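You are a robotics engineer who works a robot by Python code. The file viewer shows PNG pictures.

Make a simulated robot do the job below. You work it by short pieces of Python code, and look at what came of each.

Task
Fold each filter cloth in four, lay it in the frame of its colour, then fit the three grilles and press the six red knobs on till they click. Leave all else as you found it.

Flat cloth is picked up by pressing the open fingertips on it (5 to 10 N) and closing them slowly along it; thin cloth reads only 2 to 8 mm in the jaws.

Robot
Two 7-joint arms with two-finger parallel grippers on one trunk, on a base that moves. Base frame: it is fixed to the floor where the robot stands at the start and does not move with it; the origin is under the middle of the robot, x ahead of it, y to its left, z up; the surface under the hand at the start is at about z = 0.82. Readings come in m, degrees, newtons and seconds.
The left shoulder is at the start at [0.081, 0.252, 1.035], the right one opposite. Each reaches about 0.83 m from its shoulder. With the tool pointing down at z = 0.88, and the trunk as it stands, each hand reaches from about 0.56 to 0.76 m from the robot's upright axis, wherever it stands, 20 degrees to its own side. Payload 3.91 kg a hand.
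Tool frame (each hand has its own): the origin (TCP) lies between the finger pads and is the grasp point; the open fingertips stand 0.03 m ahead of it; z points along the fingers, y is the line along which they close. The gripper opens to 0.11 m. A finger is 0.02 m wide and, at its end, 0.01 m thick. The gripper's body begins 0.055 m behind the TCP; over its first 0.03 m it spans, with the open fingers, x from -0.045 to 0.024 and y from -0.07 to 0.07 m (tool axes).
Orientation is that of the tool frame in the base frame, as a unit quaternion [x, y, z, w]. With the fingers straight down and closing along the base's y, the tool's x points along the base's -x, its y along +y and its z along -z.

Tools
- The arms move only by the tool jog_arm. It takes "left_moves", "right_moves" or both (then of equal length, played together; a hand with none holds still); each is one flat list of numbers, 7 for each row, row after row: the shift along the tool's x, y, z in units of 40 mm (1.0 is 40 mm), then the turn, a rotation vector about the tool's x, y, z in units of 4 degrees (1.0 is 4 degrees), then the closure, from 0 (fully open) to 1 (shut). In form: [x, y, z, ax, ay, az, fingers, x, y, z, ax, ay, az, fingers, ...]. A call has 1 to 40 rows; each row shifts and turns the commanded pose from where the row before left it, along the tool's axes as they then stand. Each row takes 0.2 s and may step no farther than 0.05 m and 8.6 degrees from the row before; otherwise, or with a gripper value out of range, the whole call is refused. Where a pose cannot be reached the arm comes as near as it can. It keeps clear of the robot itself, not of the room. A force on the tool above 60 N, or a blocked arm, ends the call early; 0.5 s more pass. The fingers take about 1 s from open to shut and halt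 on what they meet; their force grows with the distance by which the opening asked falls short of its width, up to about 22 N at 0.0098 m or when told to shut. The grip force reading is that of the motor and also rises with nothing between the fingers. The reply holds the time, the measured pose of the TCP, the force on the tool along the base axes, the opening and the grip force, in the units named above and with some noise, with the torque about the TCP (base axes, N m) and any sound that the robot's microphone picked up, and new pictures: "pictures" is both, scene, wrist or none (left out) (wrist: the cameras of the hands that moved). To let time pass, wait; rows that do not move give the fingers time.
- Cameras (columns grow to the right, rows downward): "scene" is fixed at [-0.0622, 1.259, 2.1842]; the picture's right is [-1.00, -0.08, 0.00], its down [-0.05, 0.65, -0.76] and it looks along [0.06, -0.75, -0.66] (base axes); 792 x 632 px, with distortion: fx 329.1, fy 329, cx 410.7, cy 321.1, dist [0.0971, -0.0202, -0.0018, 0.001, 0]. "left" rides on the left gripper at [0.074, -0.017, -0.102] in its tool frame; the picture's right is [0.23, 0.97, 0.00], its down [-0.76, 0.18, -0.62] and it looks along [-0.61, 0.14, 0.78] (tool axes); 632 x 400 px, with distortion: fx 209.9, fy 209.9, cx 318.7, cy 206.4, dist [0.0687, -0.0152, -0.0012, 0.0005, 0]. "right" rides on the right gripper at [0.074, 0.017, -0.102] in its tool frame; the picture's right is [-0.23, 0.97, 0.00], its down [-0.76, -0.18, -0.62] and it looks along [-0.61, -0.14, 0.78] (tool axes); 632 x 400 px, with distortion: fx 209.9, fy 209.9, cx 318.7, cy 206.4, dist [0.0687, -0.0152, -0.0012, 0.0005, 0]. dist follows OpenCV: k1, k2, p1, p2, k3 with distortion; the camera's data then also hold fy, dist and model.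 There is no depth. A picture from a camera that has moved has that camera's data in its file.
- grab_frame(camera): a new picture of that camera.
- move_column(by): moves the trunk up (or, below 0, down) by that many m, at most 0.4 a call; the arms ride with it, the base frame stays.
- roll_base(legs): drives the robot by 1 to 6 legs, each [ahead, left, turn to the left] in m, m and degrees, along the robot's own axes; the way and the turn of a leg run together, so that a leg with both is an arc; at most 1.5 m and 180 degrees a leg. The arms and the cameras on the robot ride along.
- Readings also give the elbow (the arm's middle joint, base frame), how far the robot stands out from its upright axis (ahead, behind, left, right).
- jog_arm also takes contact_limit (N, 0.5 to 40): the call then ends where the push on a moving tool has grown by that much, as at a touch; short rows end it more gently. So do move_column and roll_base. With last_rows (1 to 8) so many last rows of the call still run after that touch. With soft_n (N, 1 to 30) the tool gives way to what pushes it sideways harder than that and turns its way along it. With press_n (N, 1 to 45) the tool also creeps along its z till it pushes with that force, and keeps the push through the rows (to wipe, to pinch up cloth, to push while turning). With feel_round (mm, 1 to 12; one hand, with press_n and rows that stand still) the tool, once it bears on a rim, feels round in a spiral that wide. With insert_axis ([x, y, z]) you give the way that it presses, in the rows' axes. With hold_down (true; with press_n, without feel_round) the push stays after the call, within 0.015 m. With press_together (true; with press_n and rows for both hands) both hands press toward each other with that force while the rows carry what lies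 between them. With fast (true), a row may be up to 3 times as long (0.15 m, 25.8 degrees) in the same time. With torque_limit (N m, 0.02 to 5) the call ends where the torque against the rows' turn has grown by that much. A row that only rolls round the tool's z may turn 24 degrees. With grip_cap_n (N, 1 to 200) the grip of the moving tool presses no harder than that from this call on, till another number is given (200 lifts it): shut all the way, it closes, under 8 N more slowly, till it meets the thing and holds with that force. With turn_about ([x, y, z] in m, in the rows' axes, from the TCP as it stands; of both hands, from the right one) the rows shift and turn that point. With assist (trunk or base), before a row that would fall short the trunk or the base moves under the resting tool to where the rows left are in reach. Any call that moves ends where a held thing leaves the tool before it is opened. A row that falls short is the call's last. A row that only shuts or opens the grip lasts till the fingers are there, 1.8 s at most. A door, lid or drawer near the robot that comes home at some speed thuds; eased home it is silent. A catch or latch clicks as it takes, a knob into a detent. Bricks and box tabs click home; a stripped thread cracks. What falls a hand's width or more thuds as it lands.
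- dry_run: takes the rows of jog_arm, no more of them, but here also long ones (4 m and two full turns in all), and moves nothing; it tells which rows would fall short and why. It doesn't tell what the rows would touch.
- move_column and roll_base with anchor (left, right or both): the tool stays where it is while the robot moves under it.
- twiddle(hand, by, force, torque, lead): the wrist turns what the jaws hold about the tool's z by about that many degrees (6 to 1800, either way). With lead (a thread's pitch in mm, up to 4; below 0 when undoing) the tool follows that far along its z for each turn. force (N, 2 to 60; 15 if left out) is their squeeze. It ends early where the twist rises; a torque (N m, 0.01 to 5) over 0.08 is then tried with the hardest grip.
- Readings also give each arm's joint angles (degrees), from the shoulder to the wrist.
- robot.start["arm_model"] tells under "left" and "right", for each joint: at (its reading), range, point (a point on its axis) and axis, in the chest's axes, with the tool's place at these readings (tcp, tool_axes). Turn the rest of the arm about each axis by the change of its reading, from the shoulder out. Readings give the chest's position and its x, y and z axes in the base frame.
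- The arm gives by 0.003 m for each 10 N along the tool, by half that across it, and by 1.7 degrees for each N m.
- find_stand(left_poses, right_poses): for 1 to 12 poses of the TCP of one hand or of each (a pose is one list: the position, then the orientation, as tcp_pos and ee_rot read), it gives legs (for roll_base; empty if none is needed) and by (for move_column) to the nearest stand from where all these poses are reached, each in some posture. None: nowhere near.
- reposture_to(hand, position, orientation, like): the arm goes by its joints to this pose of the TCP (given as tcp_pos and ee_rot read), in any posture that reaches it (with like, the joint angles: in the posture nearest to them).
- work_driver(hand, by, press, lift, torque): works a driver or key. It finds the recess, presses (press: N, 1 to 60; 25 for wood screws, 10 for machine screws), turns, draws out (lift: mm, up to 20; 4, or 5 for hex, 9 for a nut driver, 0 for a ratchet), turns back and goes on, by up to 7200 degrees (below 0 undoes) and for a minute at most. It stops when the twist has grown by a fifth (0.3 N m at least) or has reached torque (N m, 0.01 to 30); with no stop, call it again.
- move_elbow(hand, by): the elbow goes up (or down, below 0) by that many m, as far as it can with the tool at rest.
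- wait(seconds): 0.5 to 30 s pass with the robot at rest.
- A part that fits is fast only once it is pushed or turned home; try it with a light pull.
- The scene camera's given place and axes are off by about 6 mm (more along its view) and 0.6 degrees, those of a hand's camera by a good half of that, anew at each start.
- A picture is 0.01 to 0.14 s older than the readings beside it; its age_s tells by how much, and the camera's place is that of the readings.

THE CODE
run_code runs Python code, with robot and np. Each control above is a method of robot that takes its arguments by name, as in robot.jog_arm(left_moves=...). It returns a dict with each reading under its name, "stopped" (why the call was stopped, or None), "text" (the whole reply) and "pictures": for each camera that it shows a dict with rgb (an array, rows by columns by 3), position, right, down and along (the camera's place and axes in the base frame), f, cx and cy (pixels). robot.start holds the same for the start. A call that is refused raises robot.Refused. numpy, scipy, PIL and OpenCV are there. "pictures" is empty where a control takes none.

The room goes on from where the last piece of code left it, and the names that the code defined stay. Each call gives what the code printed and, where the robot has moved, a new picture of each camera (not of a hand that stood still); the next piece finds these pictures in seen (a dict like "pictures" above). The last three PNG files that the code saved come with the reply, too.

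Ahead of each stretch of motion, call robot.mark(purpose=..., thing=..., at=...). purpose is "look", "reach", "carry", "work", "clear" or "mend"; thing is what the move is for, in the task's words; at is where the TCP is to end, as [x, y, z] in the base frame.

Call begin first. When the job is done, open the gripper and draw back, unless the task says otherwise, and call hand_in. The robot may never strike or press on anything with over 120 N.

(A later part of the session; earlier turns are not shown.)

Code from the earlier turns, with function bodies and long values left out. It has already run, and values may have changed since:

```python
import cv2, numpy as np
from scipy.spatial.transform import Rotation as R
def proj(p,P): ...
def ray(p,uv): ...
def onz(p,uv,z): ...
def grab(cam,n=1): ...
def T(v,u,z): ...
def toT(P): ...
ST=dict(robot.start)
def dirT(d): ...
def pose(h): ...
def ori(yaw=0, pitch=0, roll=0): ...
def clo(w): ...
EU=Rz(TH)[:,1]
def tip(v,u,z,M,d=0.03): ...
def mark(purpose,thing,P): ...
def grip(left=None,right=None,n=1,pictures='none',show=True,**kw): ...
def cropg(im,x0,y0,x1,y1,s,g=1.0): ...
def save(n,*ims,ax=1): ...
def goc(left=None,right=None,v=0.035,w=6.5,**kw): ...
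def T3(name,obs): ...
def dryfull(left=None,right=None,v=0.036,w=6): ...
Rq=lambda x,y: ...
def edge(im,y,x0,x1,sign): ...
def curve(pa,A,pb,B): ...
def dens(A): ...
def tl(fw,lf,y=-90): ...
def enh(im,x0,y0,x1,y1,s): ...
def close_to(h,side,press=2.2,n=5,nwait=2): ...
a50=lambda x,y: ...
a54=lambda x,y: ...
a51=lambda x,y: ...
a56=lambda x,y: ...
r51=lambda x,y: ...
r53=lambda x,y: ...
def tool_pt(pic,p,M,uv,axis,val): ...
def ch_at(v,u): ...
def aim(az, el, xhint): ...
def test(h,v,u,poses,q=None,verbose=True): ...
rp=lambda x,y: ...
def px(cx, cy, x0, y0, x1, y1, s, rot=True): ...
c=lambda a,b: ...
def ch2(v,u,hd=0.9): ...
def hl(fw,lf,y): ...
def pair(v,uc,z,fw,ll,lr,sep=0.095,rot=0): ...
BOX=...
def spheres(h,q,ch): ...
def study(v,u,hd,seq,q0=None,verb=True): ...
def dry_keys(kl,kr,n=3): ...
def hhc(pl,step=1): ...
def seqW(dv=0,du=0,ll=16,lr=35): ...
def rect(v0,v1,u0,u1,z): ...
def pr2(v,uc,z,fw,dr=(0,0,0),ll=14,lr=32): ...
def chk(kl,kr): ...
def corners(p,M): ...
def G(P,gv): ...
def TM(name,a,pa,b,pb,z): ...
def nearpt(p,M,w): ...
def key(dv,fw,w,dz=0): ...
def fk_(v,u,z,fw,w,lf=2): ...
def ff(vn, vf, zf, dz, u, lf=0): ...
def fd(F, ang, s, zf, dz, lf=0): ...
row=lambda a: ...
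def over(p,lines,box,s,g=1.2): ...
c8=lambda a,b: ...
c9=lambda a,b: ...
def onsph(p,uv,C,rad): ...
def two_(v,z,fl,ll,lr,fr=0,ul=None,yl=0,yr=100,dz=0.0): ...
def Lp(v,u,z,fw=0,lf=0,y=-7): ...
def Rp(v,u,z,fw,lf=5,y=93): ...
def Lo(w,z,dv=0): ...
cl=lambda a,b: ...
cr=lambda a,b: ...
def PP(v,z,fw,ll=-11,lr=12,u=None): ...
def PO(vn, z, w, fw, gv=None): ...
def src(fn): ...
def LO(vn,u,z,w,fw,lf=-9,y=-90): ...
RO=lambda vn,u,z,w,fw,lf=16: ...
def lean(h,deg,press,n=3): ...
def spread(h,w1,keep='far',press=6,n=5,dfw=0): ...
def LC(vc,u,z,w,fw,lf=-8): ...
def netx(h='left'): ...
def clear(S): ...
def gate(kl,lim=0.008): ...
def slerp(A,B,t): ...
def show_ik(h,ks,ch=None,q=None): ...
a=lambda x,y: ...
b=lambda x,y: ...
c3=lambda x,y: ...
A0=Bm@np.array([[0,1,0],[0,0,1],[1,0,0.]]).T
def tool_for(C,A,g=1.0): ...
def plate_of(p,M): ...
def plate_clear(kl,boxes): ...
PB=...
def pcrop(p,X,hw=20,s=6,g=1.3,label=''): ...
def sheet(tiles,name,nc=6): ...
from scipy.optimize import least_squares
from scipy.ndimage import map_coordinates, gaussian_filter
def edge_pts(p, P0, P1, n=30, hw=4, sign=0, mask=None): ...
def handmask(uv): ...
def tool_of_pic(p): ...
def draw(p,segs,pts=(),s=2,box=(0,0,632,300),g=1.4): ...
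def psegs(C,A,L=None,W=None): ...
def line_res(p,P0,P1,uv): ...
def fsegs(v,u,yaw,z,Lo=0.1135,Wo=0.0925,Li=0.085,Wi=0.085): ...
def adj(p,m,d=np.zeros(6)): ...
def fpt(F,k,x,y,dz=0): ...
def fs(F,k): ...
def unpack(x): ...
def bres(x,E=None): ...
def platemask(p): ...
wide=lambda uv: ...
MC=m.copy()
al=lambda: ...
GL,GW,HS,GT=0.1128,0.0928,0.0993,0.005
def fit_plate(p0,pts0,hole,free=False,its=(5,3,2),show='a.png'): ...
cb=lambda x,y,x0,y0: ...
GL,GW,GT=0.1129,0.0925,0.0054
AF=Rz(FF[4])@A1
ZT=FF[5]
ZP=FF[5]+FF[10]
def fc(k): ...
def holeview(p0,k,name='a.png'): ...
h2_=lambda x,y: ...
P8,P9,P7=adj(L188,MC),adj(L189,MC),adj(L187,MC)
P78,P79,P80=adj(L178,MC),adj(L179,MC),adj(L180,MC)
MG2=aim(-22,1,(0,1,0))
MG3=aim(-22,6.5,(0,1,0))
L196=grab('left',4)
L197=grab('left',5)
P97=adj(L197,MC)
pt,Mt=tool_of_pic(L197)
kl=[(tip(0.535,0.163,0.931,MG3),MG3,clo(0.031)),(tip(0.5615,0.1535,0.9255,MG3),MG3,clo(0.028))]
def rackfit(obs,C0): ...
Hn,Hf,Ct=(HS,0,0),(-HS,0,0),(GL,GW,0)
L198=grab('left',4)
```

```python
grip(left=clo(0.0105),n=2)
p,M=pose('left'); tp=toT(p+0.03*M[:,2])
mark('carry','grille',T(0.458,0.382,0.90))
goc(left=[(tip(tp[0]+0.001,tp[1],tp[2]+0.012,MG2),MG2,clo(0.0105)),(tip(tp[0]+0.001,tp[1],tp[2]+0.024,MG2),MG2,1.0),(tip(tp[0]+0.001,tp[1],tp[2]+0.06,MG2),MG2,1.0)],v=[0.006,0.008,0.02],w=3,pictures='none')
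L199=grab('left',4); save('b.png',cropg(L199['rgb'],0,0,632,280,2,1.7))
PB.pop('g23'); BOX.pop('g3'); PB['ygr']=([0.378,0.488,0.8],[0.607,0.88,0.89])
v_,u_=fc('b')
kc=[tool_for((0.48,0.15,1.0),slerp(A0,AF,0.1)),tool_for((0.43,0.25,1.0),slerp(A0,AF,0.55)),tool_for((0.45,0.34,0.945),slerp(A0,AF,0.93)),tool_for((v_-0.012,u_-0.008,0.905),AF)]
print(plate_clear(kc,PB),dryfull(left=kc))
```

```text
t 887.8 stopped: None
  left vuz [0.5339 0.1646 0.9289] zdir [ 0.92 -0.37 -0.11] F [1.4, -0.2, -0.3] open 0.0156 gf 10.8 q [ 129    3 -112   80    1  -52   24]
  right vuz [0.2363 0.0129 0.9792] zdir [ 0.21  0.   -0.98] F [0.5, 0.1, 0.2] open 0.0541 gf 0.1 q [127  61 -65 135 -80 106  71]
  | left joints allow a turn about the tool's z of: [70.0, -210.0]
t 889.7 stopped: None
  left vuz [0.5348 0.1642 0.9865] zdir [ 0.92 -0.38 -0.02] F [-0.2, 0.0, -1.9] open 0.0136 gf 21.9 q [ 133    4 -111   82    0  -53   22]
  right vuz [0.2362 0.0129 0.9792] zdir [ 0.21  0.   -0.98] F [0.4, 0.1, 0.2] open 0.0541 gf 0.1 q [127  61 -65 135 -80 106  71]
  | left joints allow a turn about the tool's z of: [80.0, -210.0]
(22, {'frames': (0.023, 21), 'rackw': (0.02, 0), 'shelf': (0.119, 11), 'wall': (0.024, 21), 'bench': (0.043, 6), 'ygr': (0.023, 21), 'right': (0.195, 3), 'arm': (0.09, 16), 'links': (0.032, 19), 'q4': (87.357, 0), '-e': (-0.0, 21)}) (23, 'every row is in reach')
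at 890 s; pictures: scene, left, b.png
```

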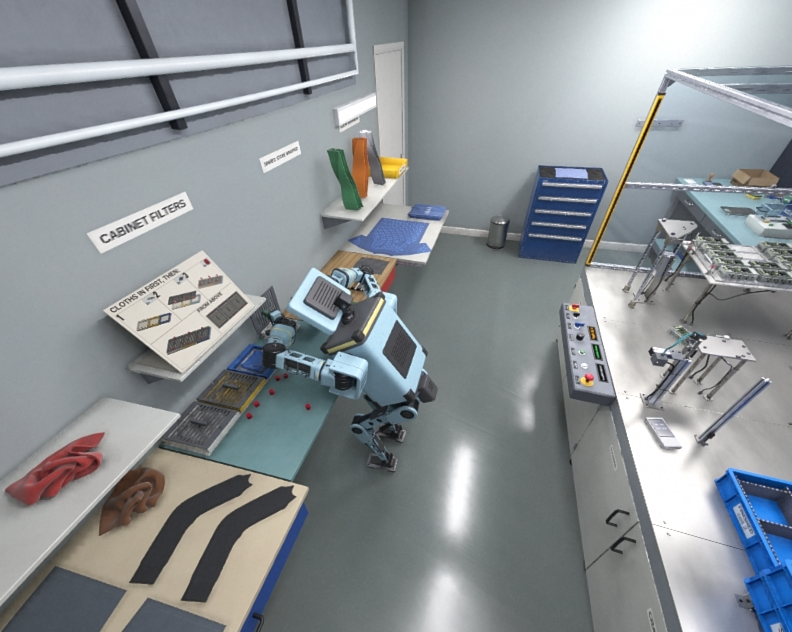

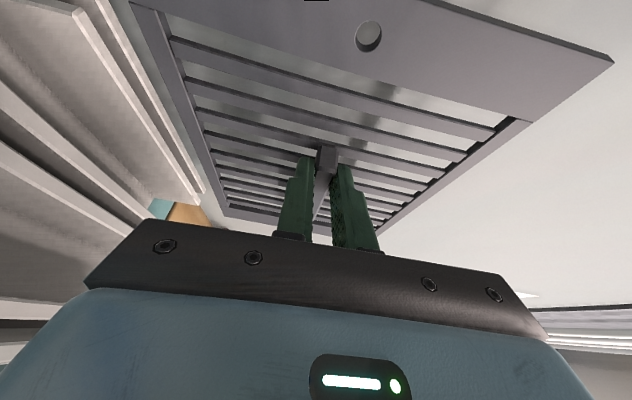

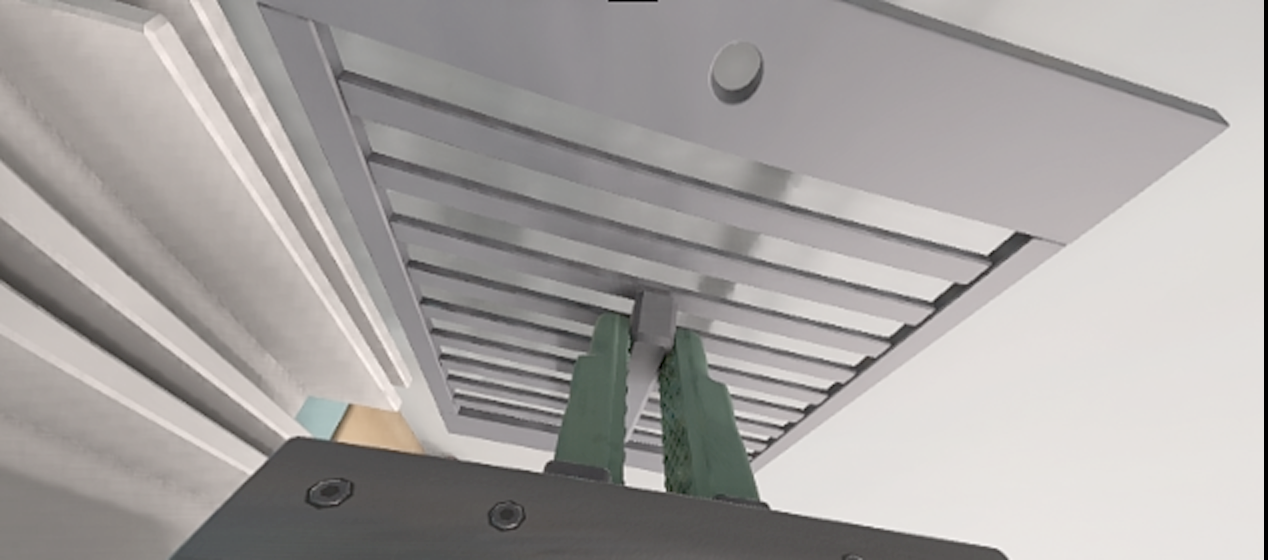

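```python
goc(left=kc,w=7,pictures='none')
L200=grab('left',6)
save('b.png',cropg(L200['rgb'],345,13,390,58,12,1.5),cropg(L200['rgb'],580,40,625,85,12,1.5),cropg(L200['rgb'],200,195,245,240,12,1.5))
save('a.png',draw(adj(L200,MC),al()))
```

```text
t 894.4 stopped: None
  left vuz [0.4466 0.375  0.9403] zdir [ 0.39 -0.01 -0.92] F [-0.2, -0.1, -1.5] open 0.0136 gf 22.5 q [122  26 -73  94  68 -95  63]
  right vuz [0.2361 0.0128 0.9792] zdir [ 0.21  0.   -0.98] F [0.5, 0.3, -0.1] open 0.0541 gf 0.0 q [127  61 -65 135 -80 106  71]
  | left joints allow a turn about the tool's z of: [240.0, -120.0]
at 894 s; pictures: scene, left, b.png, a.png
```

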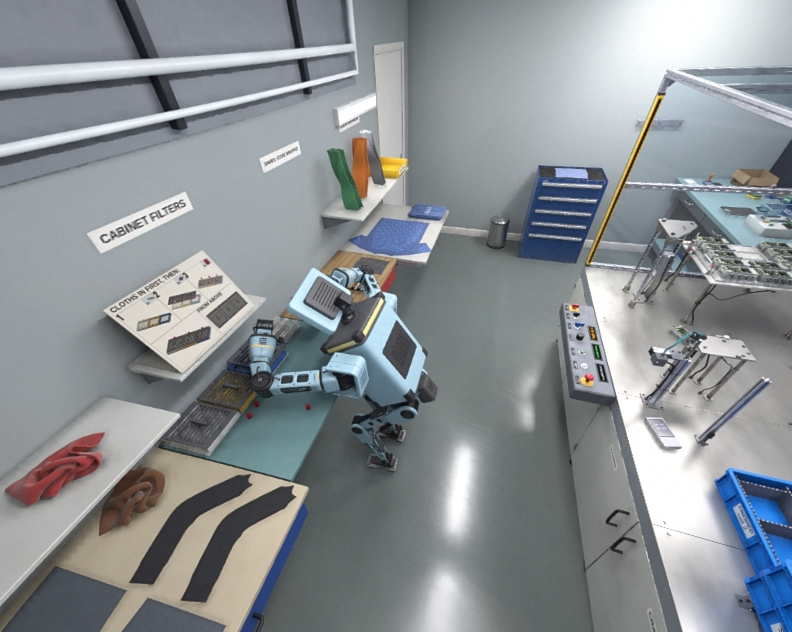

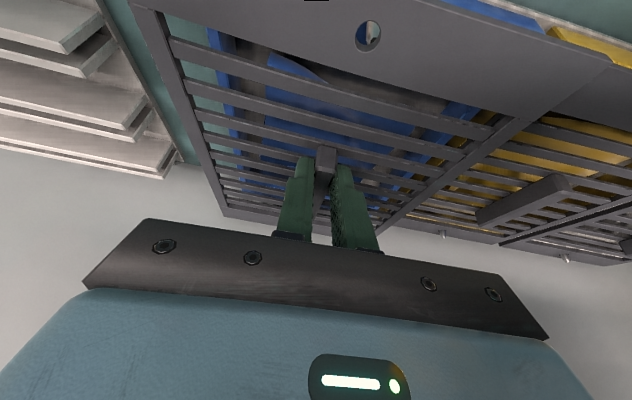

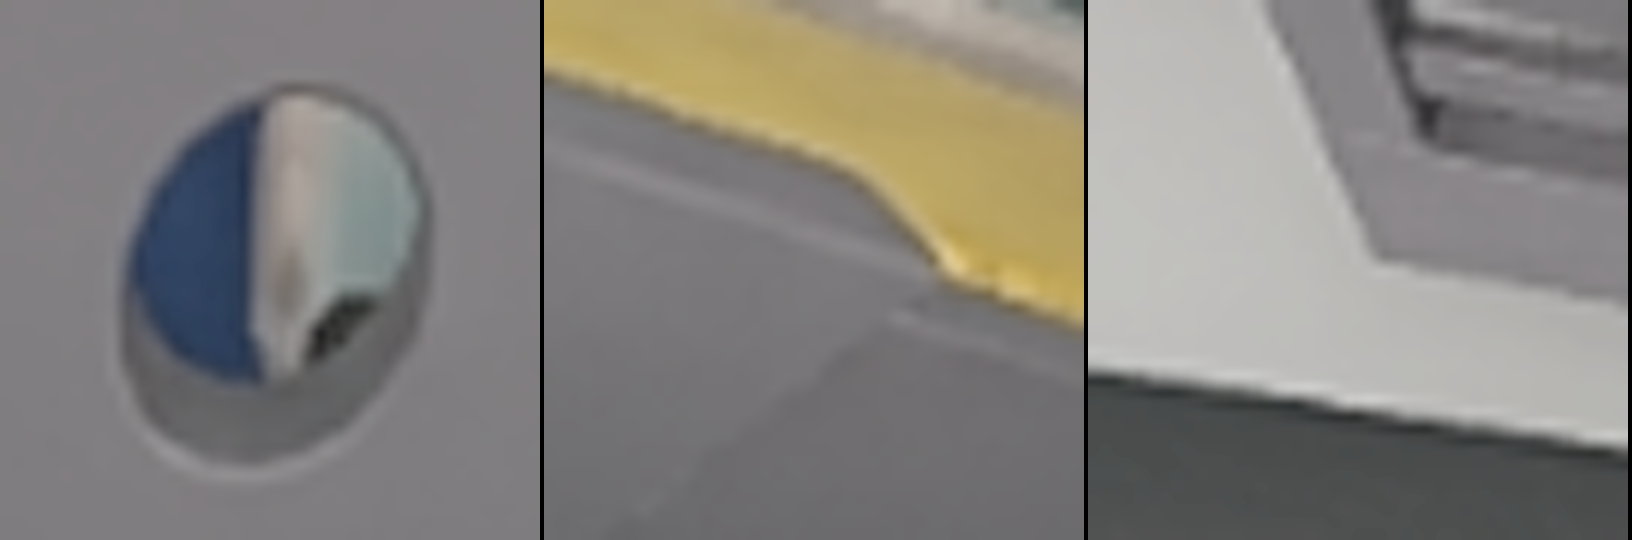

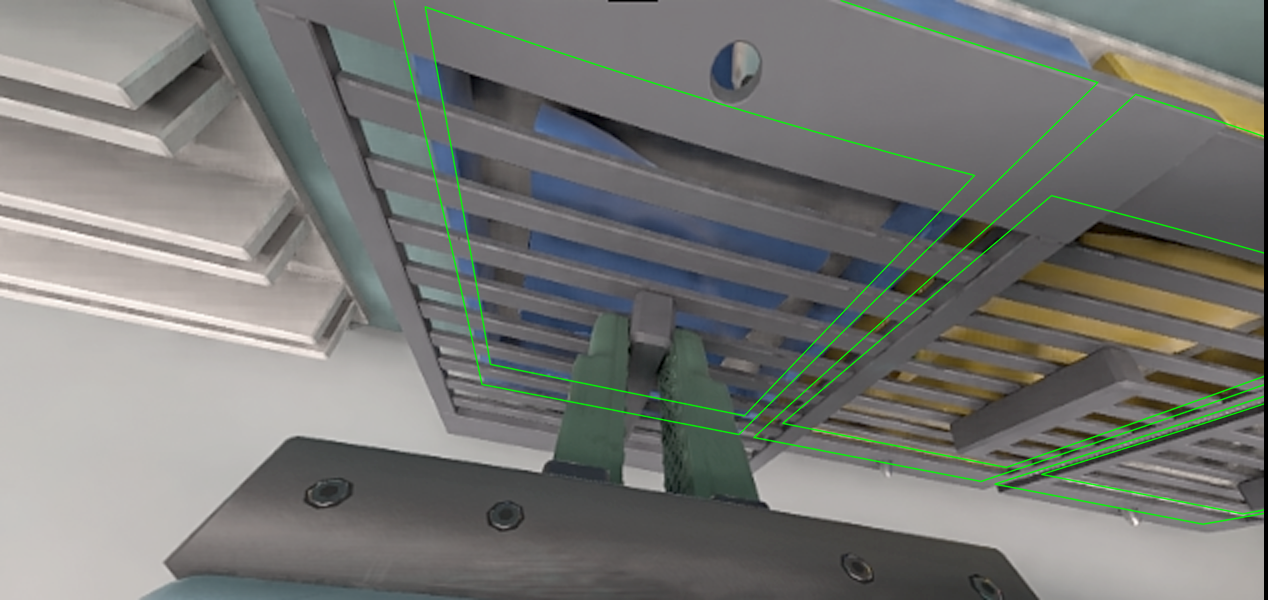

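```python
pts0=[((1,1,0),cb(948-544,278,580,40)),((1,1,1),cb(858-544,172,580,40)),((-1,-1,0),cb(1378-1088,260,200,195))]
G3,dm=fit_plate(L200,pts0,cb(274,279,345,13),its=(1.5,1.5),show=None); print(G3[0])
G3b,dm=fit_plate(L199,pts0,cb(274,279,345,13),its=(2,2),show=None); print(G3b[0])
GH=[G3[0],R.from_matrix(G3[1]).as_matrix()]
kc=[tool_for((v_+0.0003,u_,ZP+GT+0.005),AF)]
goc(left=kc,v=0.012,pictures='none')
L201=grab('left',6); pa,o_=holeview(L201,'b'); save('b.png',draw(pa,al()))
```

```text
med [0.14, 0.06, 0.07, 0.06] L,W,t [0.1129 0.0925 0.0054] rot [-0.5   0.24 -0.04] shift [-0.0001  0.0001 -0.0025] hole res [-0.   0.1]
[-0.0171 -0.0002  0.0479]
med [0.03, 0.04, 0.04, 0.1] L,W,t [0.1129 0.0925 0.0054] rot [-0.78  0.28 -0.1 ] shift [0.0025 0.0002 0.0002] hole res [ 0. -0.]
[-0.0171 -0.0001  0.0478]
t 895.4 stopped: None
  left vuz [0.4587 0.3839 0.9218] zdir [ 0.39 -0.02 -0.92] F [-0.2, 0.2, -1.4] open 0.0136 gf 22.0 q [120  27 -75  92  68 -92  61]
  right vuz [0.2362 0.013  0.9792] zdir [ 0.21  0.   -0.98] F [0.3, 0.2, -0.1] open 0.0541 gf 0.0 q [127  61 -65 135 -80 106  71]
  | left joints allow a turn about the tool's z of: [230.0, -130.0]
near hole [0.3939 0.3832 0.8845] far hole [0.5925 0.3833 0.8846] pin [0.3937 0.3822 0.8747]
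at 895 s; pictures: scene, left, a.png, b.png
```

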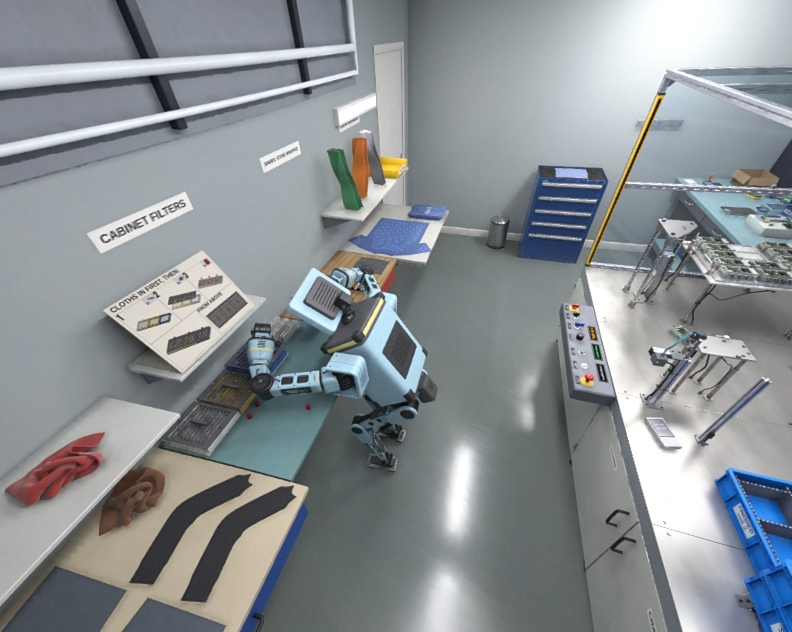

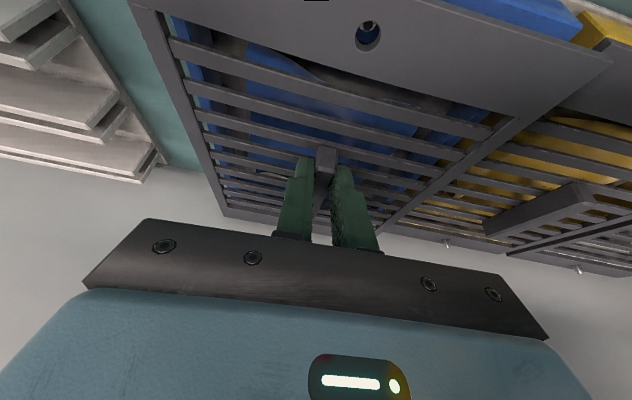

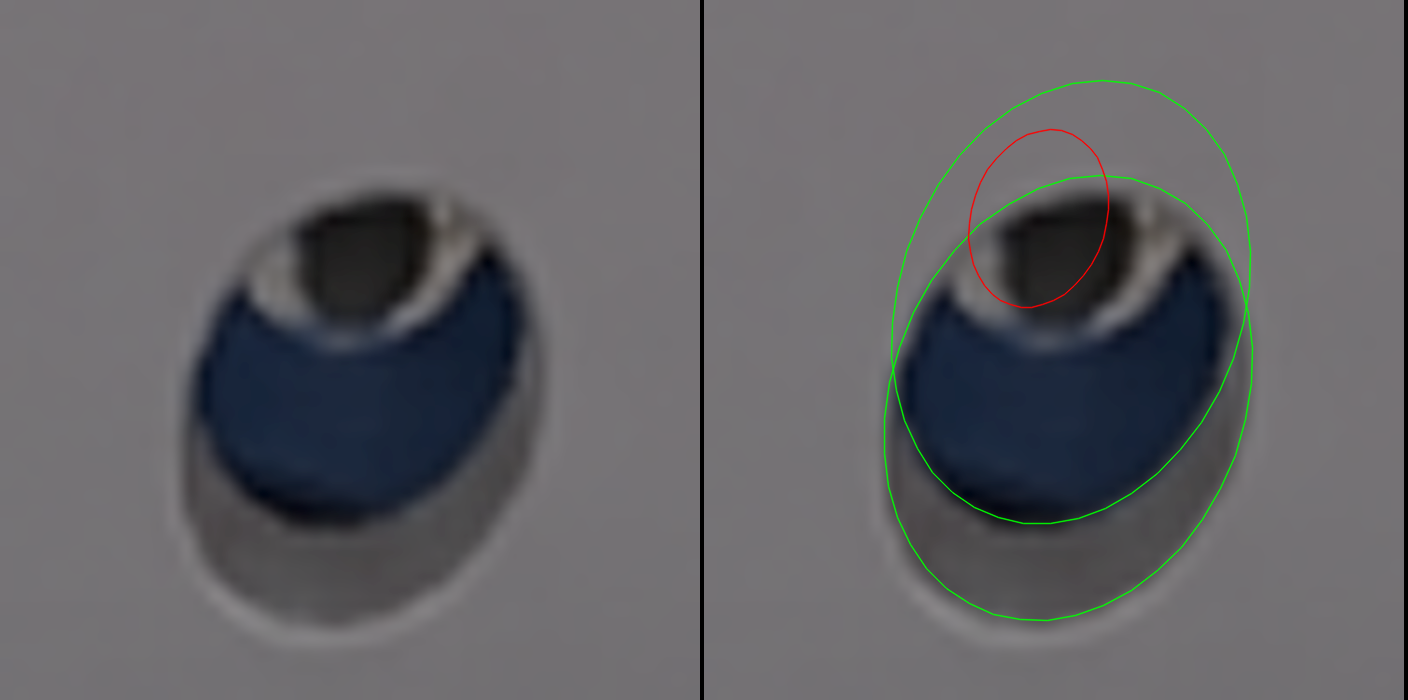

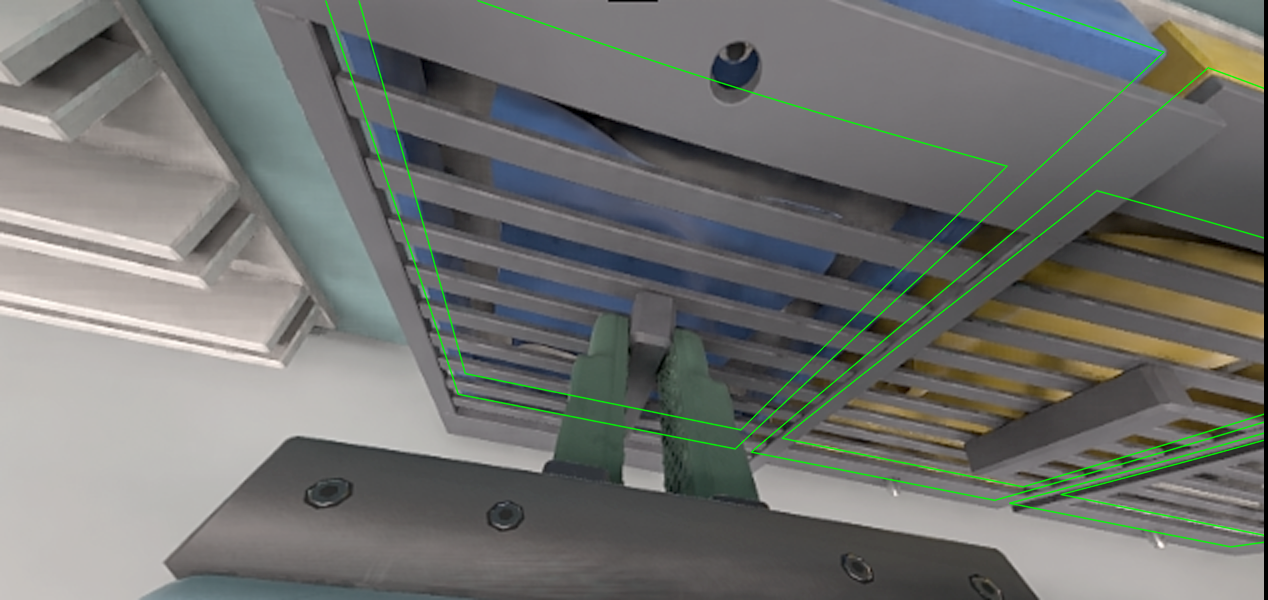

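```python
kc=[tool_for((v_+0.0004,u_+0.0008,ZT+GT-0.0015),AF)]
mark('carry','grille',kc[-1][0])
goc(left=kc,v=0.003,contact_limit=6,pictures='none')
L202=grab('left',6); pa,o_=holeview(L202,'b','c.png'); save('b.png',draw(pa,al())); print(dirT(np.array(ST['left_ft_torque'])))
```

```text
t 898.2 stopped: stopped in row 10 (left hand): the force on the tool changed by as much as was asked; the commanded pose now lies on the row's line, as far along as the tool got
  left vuz [0.4587 0.3833 0.9017] zdir [ 0.39 -0.02 -0.92] F [0.2, -0.7, 0.6] open 0.0136 gf 21.7 q [118  27 -75  93  66 -91  62]
  right vuz [0.236  0.0129 0.9792] zdir [ 0.21  0.   -0.98] F [0.4, 0.2, -0.3] open 0.0541 gf 0.1 q [127  61 -65 135 -80 106  71]
  | left joints allow a turn about the tool's z of: [240.0, -130.0]
  | stopped in row 10 (left hand): the force on the tool changed by as much as was asked; the commanded pose now lies on the row's line, as far along as the tool got
near hole [0.3939 0.3822 0.8643] far hole [0.5925 0.3835 0.8642] pin [0.3937 0.3822 0.8747]
[0.1871 0.1382 0.    ]
at 898 s; pictures: scene, left, c.png, b.png
```

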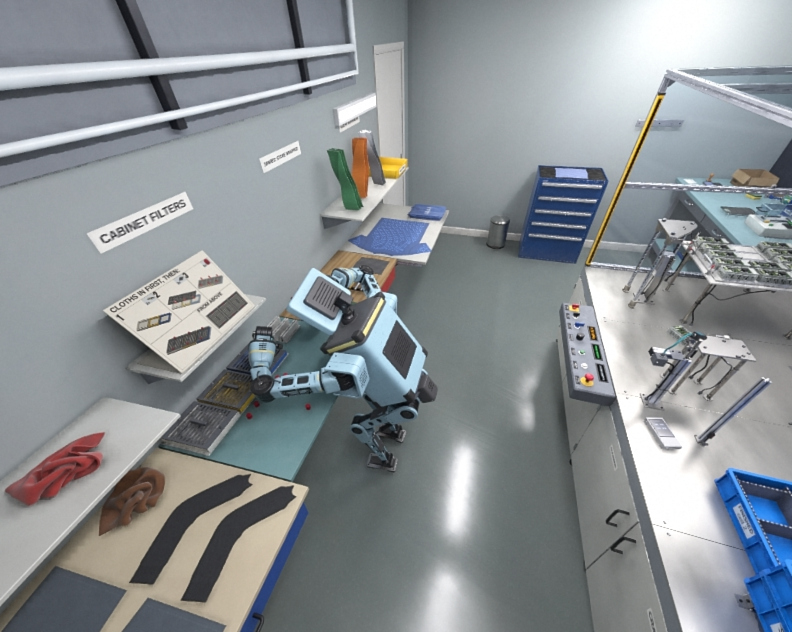

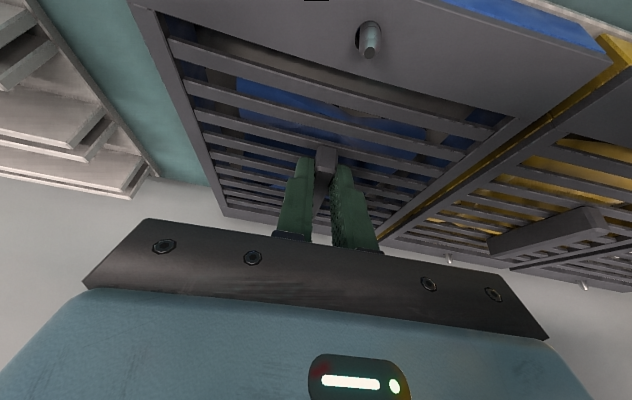

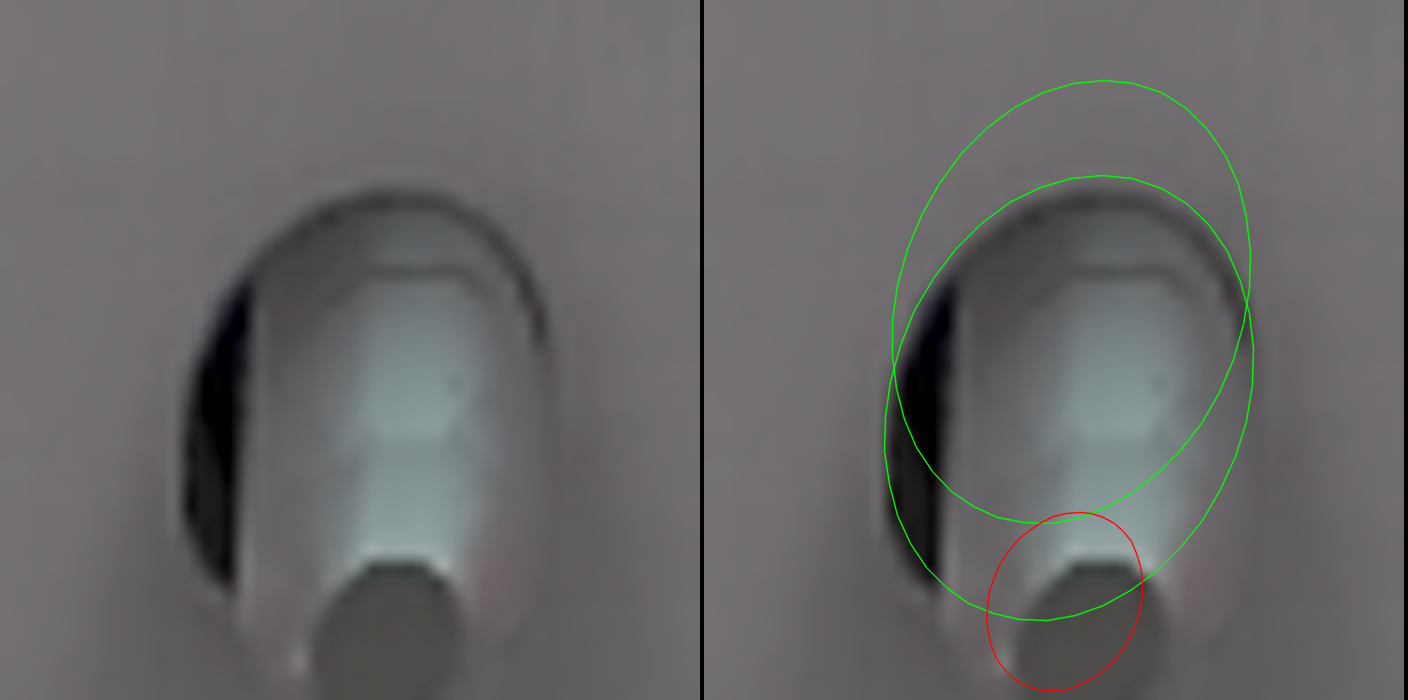

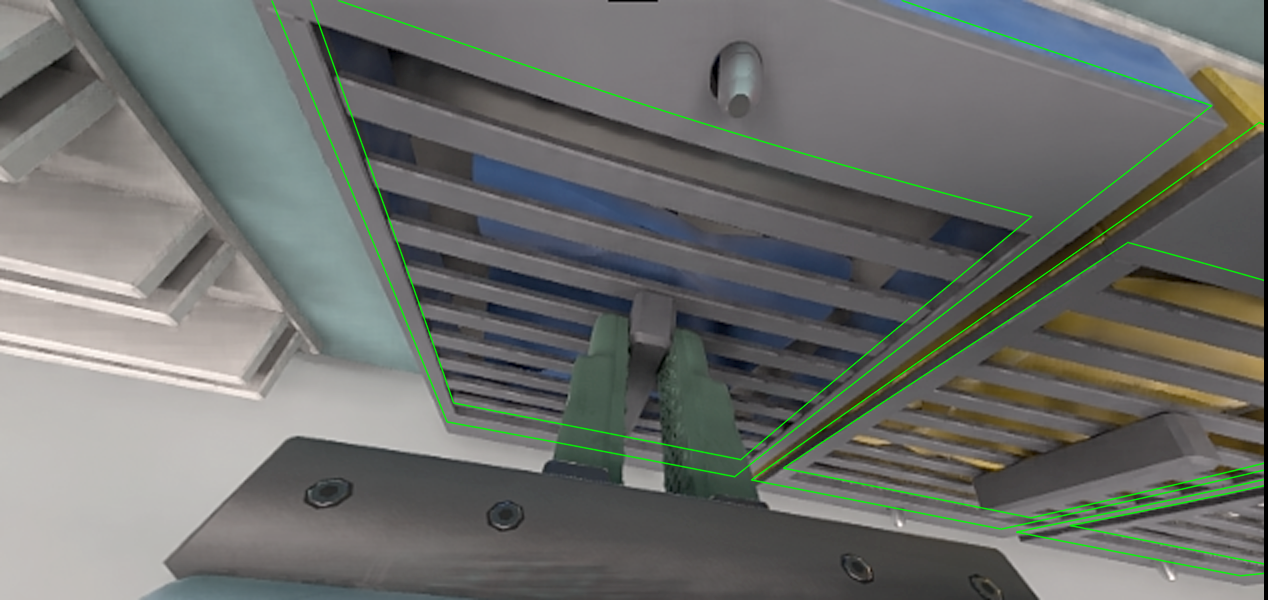

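```python
p,M=pose('left')
mark('clear','grille',p-0.025*M[:,2])
grip(left=clo(0.03),n=1,show=False)
MK=ori(0,32)
kl=[(p-0.028*M[:,2]+[0,0,0.004],M,clo(0.038)),(tip(0.36,0.41,0.92,ori(0,28)),ori(0,28),clo(0.04)),(tip(0.285,0.434,0.875,MK),MK,clo(0.04))]
gate(kl); show_ik('left',kl+[(tip(0.29,0.434,0.832,MK),MK)])
mark('reach','red knob',kl[-1][0])
goc(left=kl[:2],v=[0.018,0.035],pictures='none',show=False); L203=grab('left',4)
goc(left=kl[2:],pictures='none'); L204=grab('left',5)
save('a.png',cropg(L203['rgb'],0,0,632,300,2,1.3),cropg(L204['rgb'],0,0,632,300,2,1.3),ax=0)
```

```text
clear (0.049, 'shelf:0') 0.276
[121  27 -74  95  68 -94  63] 0.0 el [0.22 0.65 1.03] wr [0.37 0.39 1.11] (0.049, 'shelf:0')
[ 121   38  -72  122   69 -100   77] 0.0 el [0.19 0.7  1.03] wr [0.26 0.41 1.11] (0.11, 'shelf:0')
[ 115   46  -74  142   61 -102   88] 0.0016 el [0.16 0.74 1.  ] wr [0.17 0.43 1.06] (0.107, 'bench:11')
[109  47 -79 142  52 -98  88] 0.0 el [0.16 0.74 0.98] wr [0.17 0.43 1.02] (0.064, 'bench:12')
t 902.0 stopped: None
  left vuz [0.2688 0.4339 0.9009] zdir [ 0.53 -0.   -0.85] F [0.2, 0.0, 0.1] open 0.0384 gf 0.1 q [ 116   46  -74  142   62 -101   88]
  right vuz [0.236  0.0129 0.9793] zdir [ 0.21  0.   -0.98] F [0.4, 0.1, 0.3] open 0.0541 gf 0.0 q [127  61 -65 135 -80 106  71]
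  | left joints allow a turn about the tool's z of: [270.0, -90.0]
at 902 s; pictures: scene, left, a.png
```

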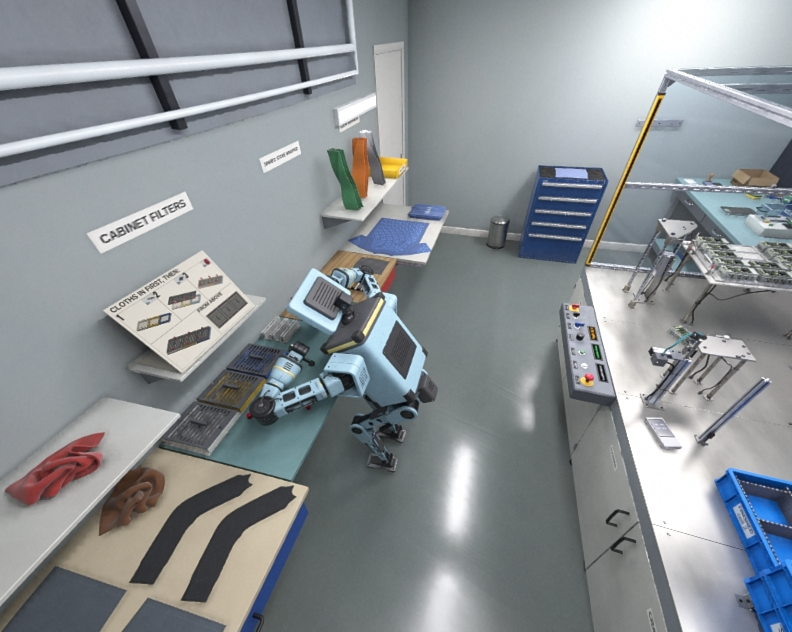

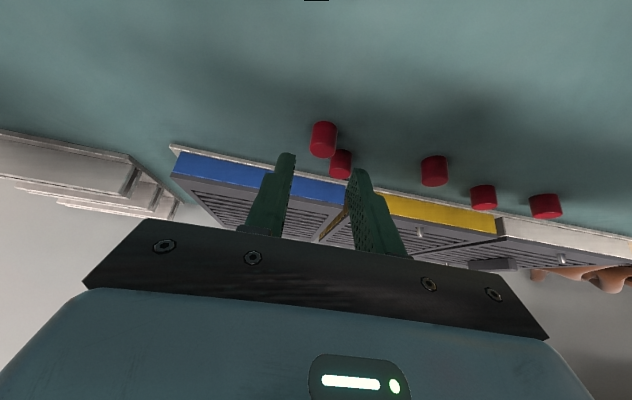

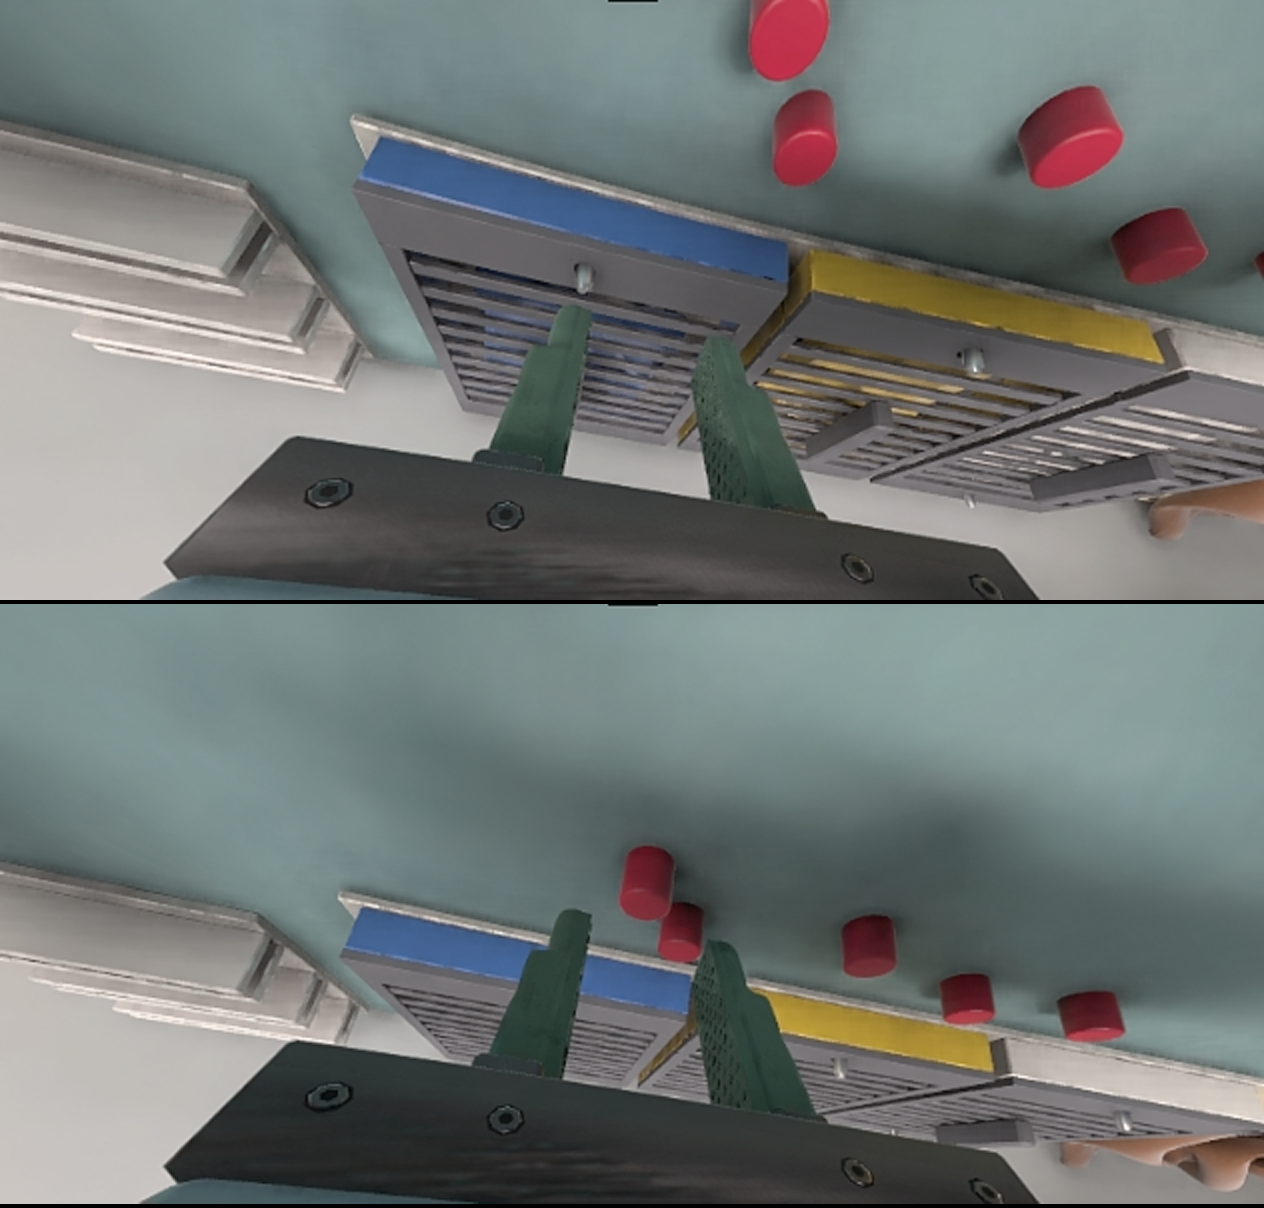

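```python
def redness(p):
    im=p['rgb'].astype(float); return (im[...,0]-im[...,1])/(im.sum(2)/3+20)
TT=np.linspace(0,2*np.pi,48,endpoint=False)
def khull(p,B,ax,Rk,Hk,fr=0.0015):
    e1=np.cross(ax,EU); e1/=np.linalg.norm(e1); e2=np.cross(ax,e1); ring=np.cos(TT)[:,None]*e1+np.sin(TT)[:,None]*e2
    X=[B+ring*Rk,B+ax*(Hk-fr)+ring*Rk,B+ax*(Hk-0.3*fr)+ring*(Rk-0.3*fr),B+ax*Hk+ring*(Rk-fr)]
    uv=proj(p,np.vstack(X)); from scipy.spatial import ConvexHull
    return ConvexHull(uv)
def hdist(h,pts): return (pts@h.equations[:,:2].T+h.equations[:,2]).max(1)
def kedge(p,h,hw=5,keep=None):
    # subpixel red/non-red crossings along the hull's normals
    im=p['rgb'].astype(float); d=gaussian_filter(im[...,0]-im[...,1],0.5); V=h.points[h.vertices]; V=np.vstack([V,V[:1]]); s=np.r_[0,np.cumsum(np.linalg.norm(np.diff(V,axis=0),axis=1))]
    out=[]
    for t in np.arange(0,s[-1],1.5):
        uv=np.array([np.interp(t,s,V[:,0]),np.interp(t,s,V[:,1])]); i=np.argmax(h.equations[:,:2]@uv+h.equations[:,2]); n=h.equations[i,:2]
        if not(hw+2<uv[0]<630-hw and hw+2<uv[1]<398-hw): continue
        if keep is not None and not keep(uv): continue
        o=np.arange(-hw-2,hw+2.01,0.25); pr=map_coordinates(d,[uv[1]+o*n[1],uv[0]+o*n[0]],order=1); g_=-np.gradient(pr); i=8+np.argmax(g_[8:-8])
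        if pr[i-6]<25 or pr[min(i+8,len(pr)-1)]>0.45*pr[i-6]: continue
        lo,hi=pr[i-7],pr[i+7]; j=np.where(pr[i-7:i+8]<(lo+hi)/2)[0][0]+i-7; f_=(pr[j-1]-(lo+hi)/2)/(pr[j-1]-pr[j])
        out.append(uv+n*(o[j-1]+0.25*f_))
    return np.array(out).reshape(-1,2)
UP=np.array([0,0,1.])
def blob_guess(p,uv,z=0.835): return toT(onz(p,np.array(uv,float),z)[0])[:2]
Pa,Pb=adj(L203,MC),adj(L204,MC)
K0={n:blob_guess(Pb,uv) for n,uv in dict(K2=(323.5,139),K4=(340,164),K5=(434,171),K1=(483,197),K6=(546,206)).items()}
names=list(K0); x=np.r_[np.concatenate([K0[n] for n in names]),0.8235,0.0105,0.022]
for hw in(7,4,2):
    Ek={}
    for i,n in enumerate(names):
        for j,p_ in enumerate((Pa,Pb)):
            try: e=kedge(p_,khull(p_,T(x[2*i],x[2*i+1],x[-3]),UP,x[-2],x[-1]),hw)
            except Exception: continue
            if len(e)>8: Ek[(i,j)]=e
    rs=lambda x: np.concatenate([hdist(khull((Pa,Pb)[j],T(x[2*i],x[2*i+1],x[-3]),UP,x[-2],x[-1]),e) for (i,j),e in Ek.items()])
    x=least_squares(rs,x,loss='soft_l1',f_scale=0.4,x_scale=0.002,diff_step=1e-5).x
print({n:x[2*i:2*i+2].round(4).tolist() for i,n in enumerate(names)},x[-3:].round(4),np.median(abs(rs(x))),{k:len(e) for k,e in Ek.items()})
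KN={n:x[2*i:2*i+2].copy() for i,n in enumerate(names)}; ZB,RK,HK=x[-3:]
def kdraw(p,hs,pts=(),box=(280,100,400,200),s=8,g=1.5):
    im=cropg(p['rgb'],*box,s,g).copy(); o=np.array(box[:2])
    for h in hs: cv2.polylines(im,[((h.points[h.vertices]-o+0.5)*s-0.5).astype(np.int32)],True,(0,255,0),1,cv2.LINE_AA)
    for uv in pts: cv2.circle(im,tuple(((uv-o+0.5)*s-0.5).astype(int)),2,(0,255,255),-1)
    return im
save('a.png',kdraw(Pb,[khull(Pb,T(*KN[n],ZB),UP,RK,HK) for n in names],np.vstack([e for (i,j),e in Ek.items() if j==1]),(290,110,580,230),5))
```

```text
{'K2': [0.3028, 0.4338], 'K4': [0.3333, 0.4577], 'K5': [0.3125, 0.5435], 'K1': [0.3407, 0.6232], 'K6': [0.3347, 0.6907]} [0.8237 0.0107 0.0219] 0.1645908994773322 {(0, 0): 62, (0, 1): 62, (1, 0): 88, (1, 1): 35, (2, 0): 97, (2, 1): 49, (3, 0): 68, (3, 1): 60, (4, 1): 53}
at 902 s; pictures: a.png
```

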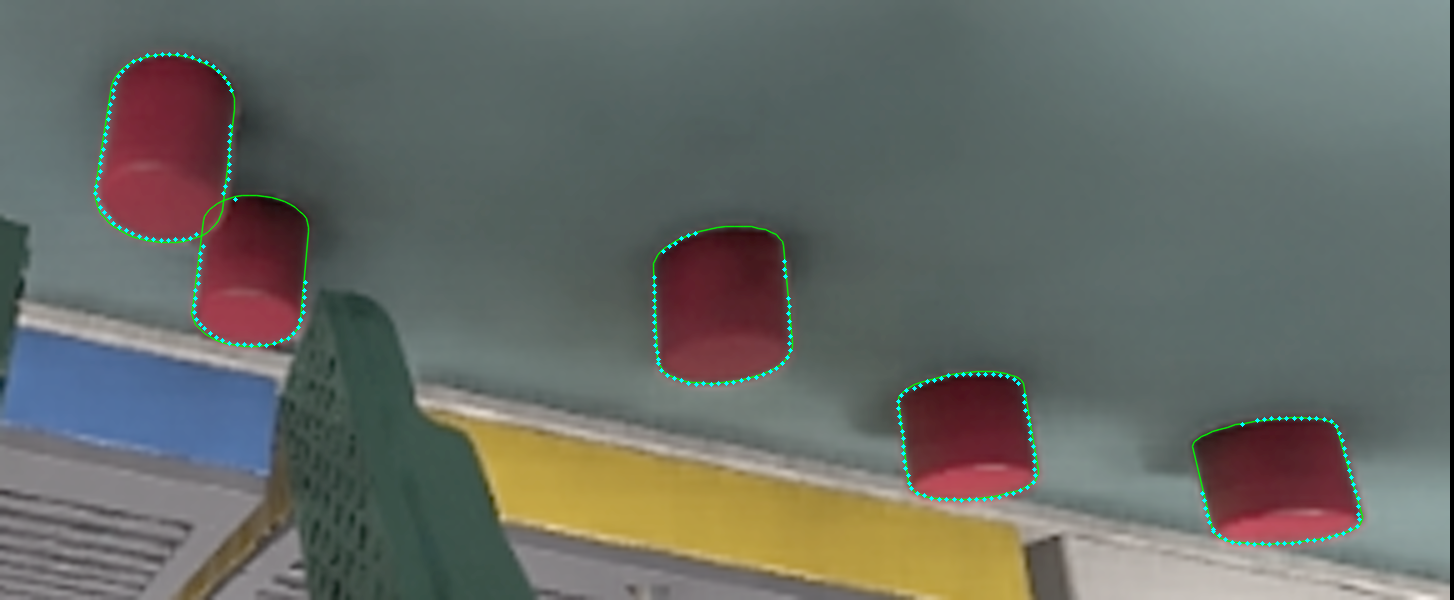

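```python
def kpose(n,M=None,dz=0,back=0,w=0.034):
    M=MK if M is None else M; d=dirT(M[:,2])[:2]; d=d/np.linalg.norm(d); vu=KN[n]+0.003*d
    return (tip(vu[0],vu[1],0.8335+dz,M)-back*M[:,2],M,clo(w))
kl=[kpose('K2',dz=0.006,back=0.018),kpose('K2')]
mark('reach','red knob',kl[-1][0])
goc(left=kl,v=[0.018,0.01],pictures='none')
L205=grab('left',4); Pn=adj(L205,MC)
save('a.png',kdraw(Pn,[khull(Pn,T(*KN['K2'],ZB),UP,RK,HK)],box=(250,110,410,240),s=7))
```

```text
t 903.5 stopped: None
  left vuz [0.2907 0.4338 0.859 ] zdir [ 0.53 -0.   -0.85] F [0.0, 0.5, 0.1] open 0.0343 gf 0.1 q [110  47 -79 139  52 -96  86]
  right vuz [0.2361 0.013  0.9792] zdir [ 0.21  0.   -0.98] F [0.5, 0.2, 0.1] open 0.0541 gf 0.1 q [127  61 -65 135 -80 106  71]
  | left joints allow a turn about the tool's z of: [290.0, -100.0]
at 904 s; pictures: scene, left, a.png
```

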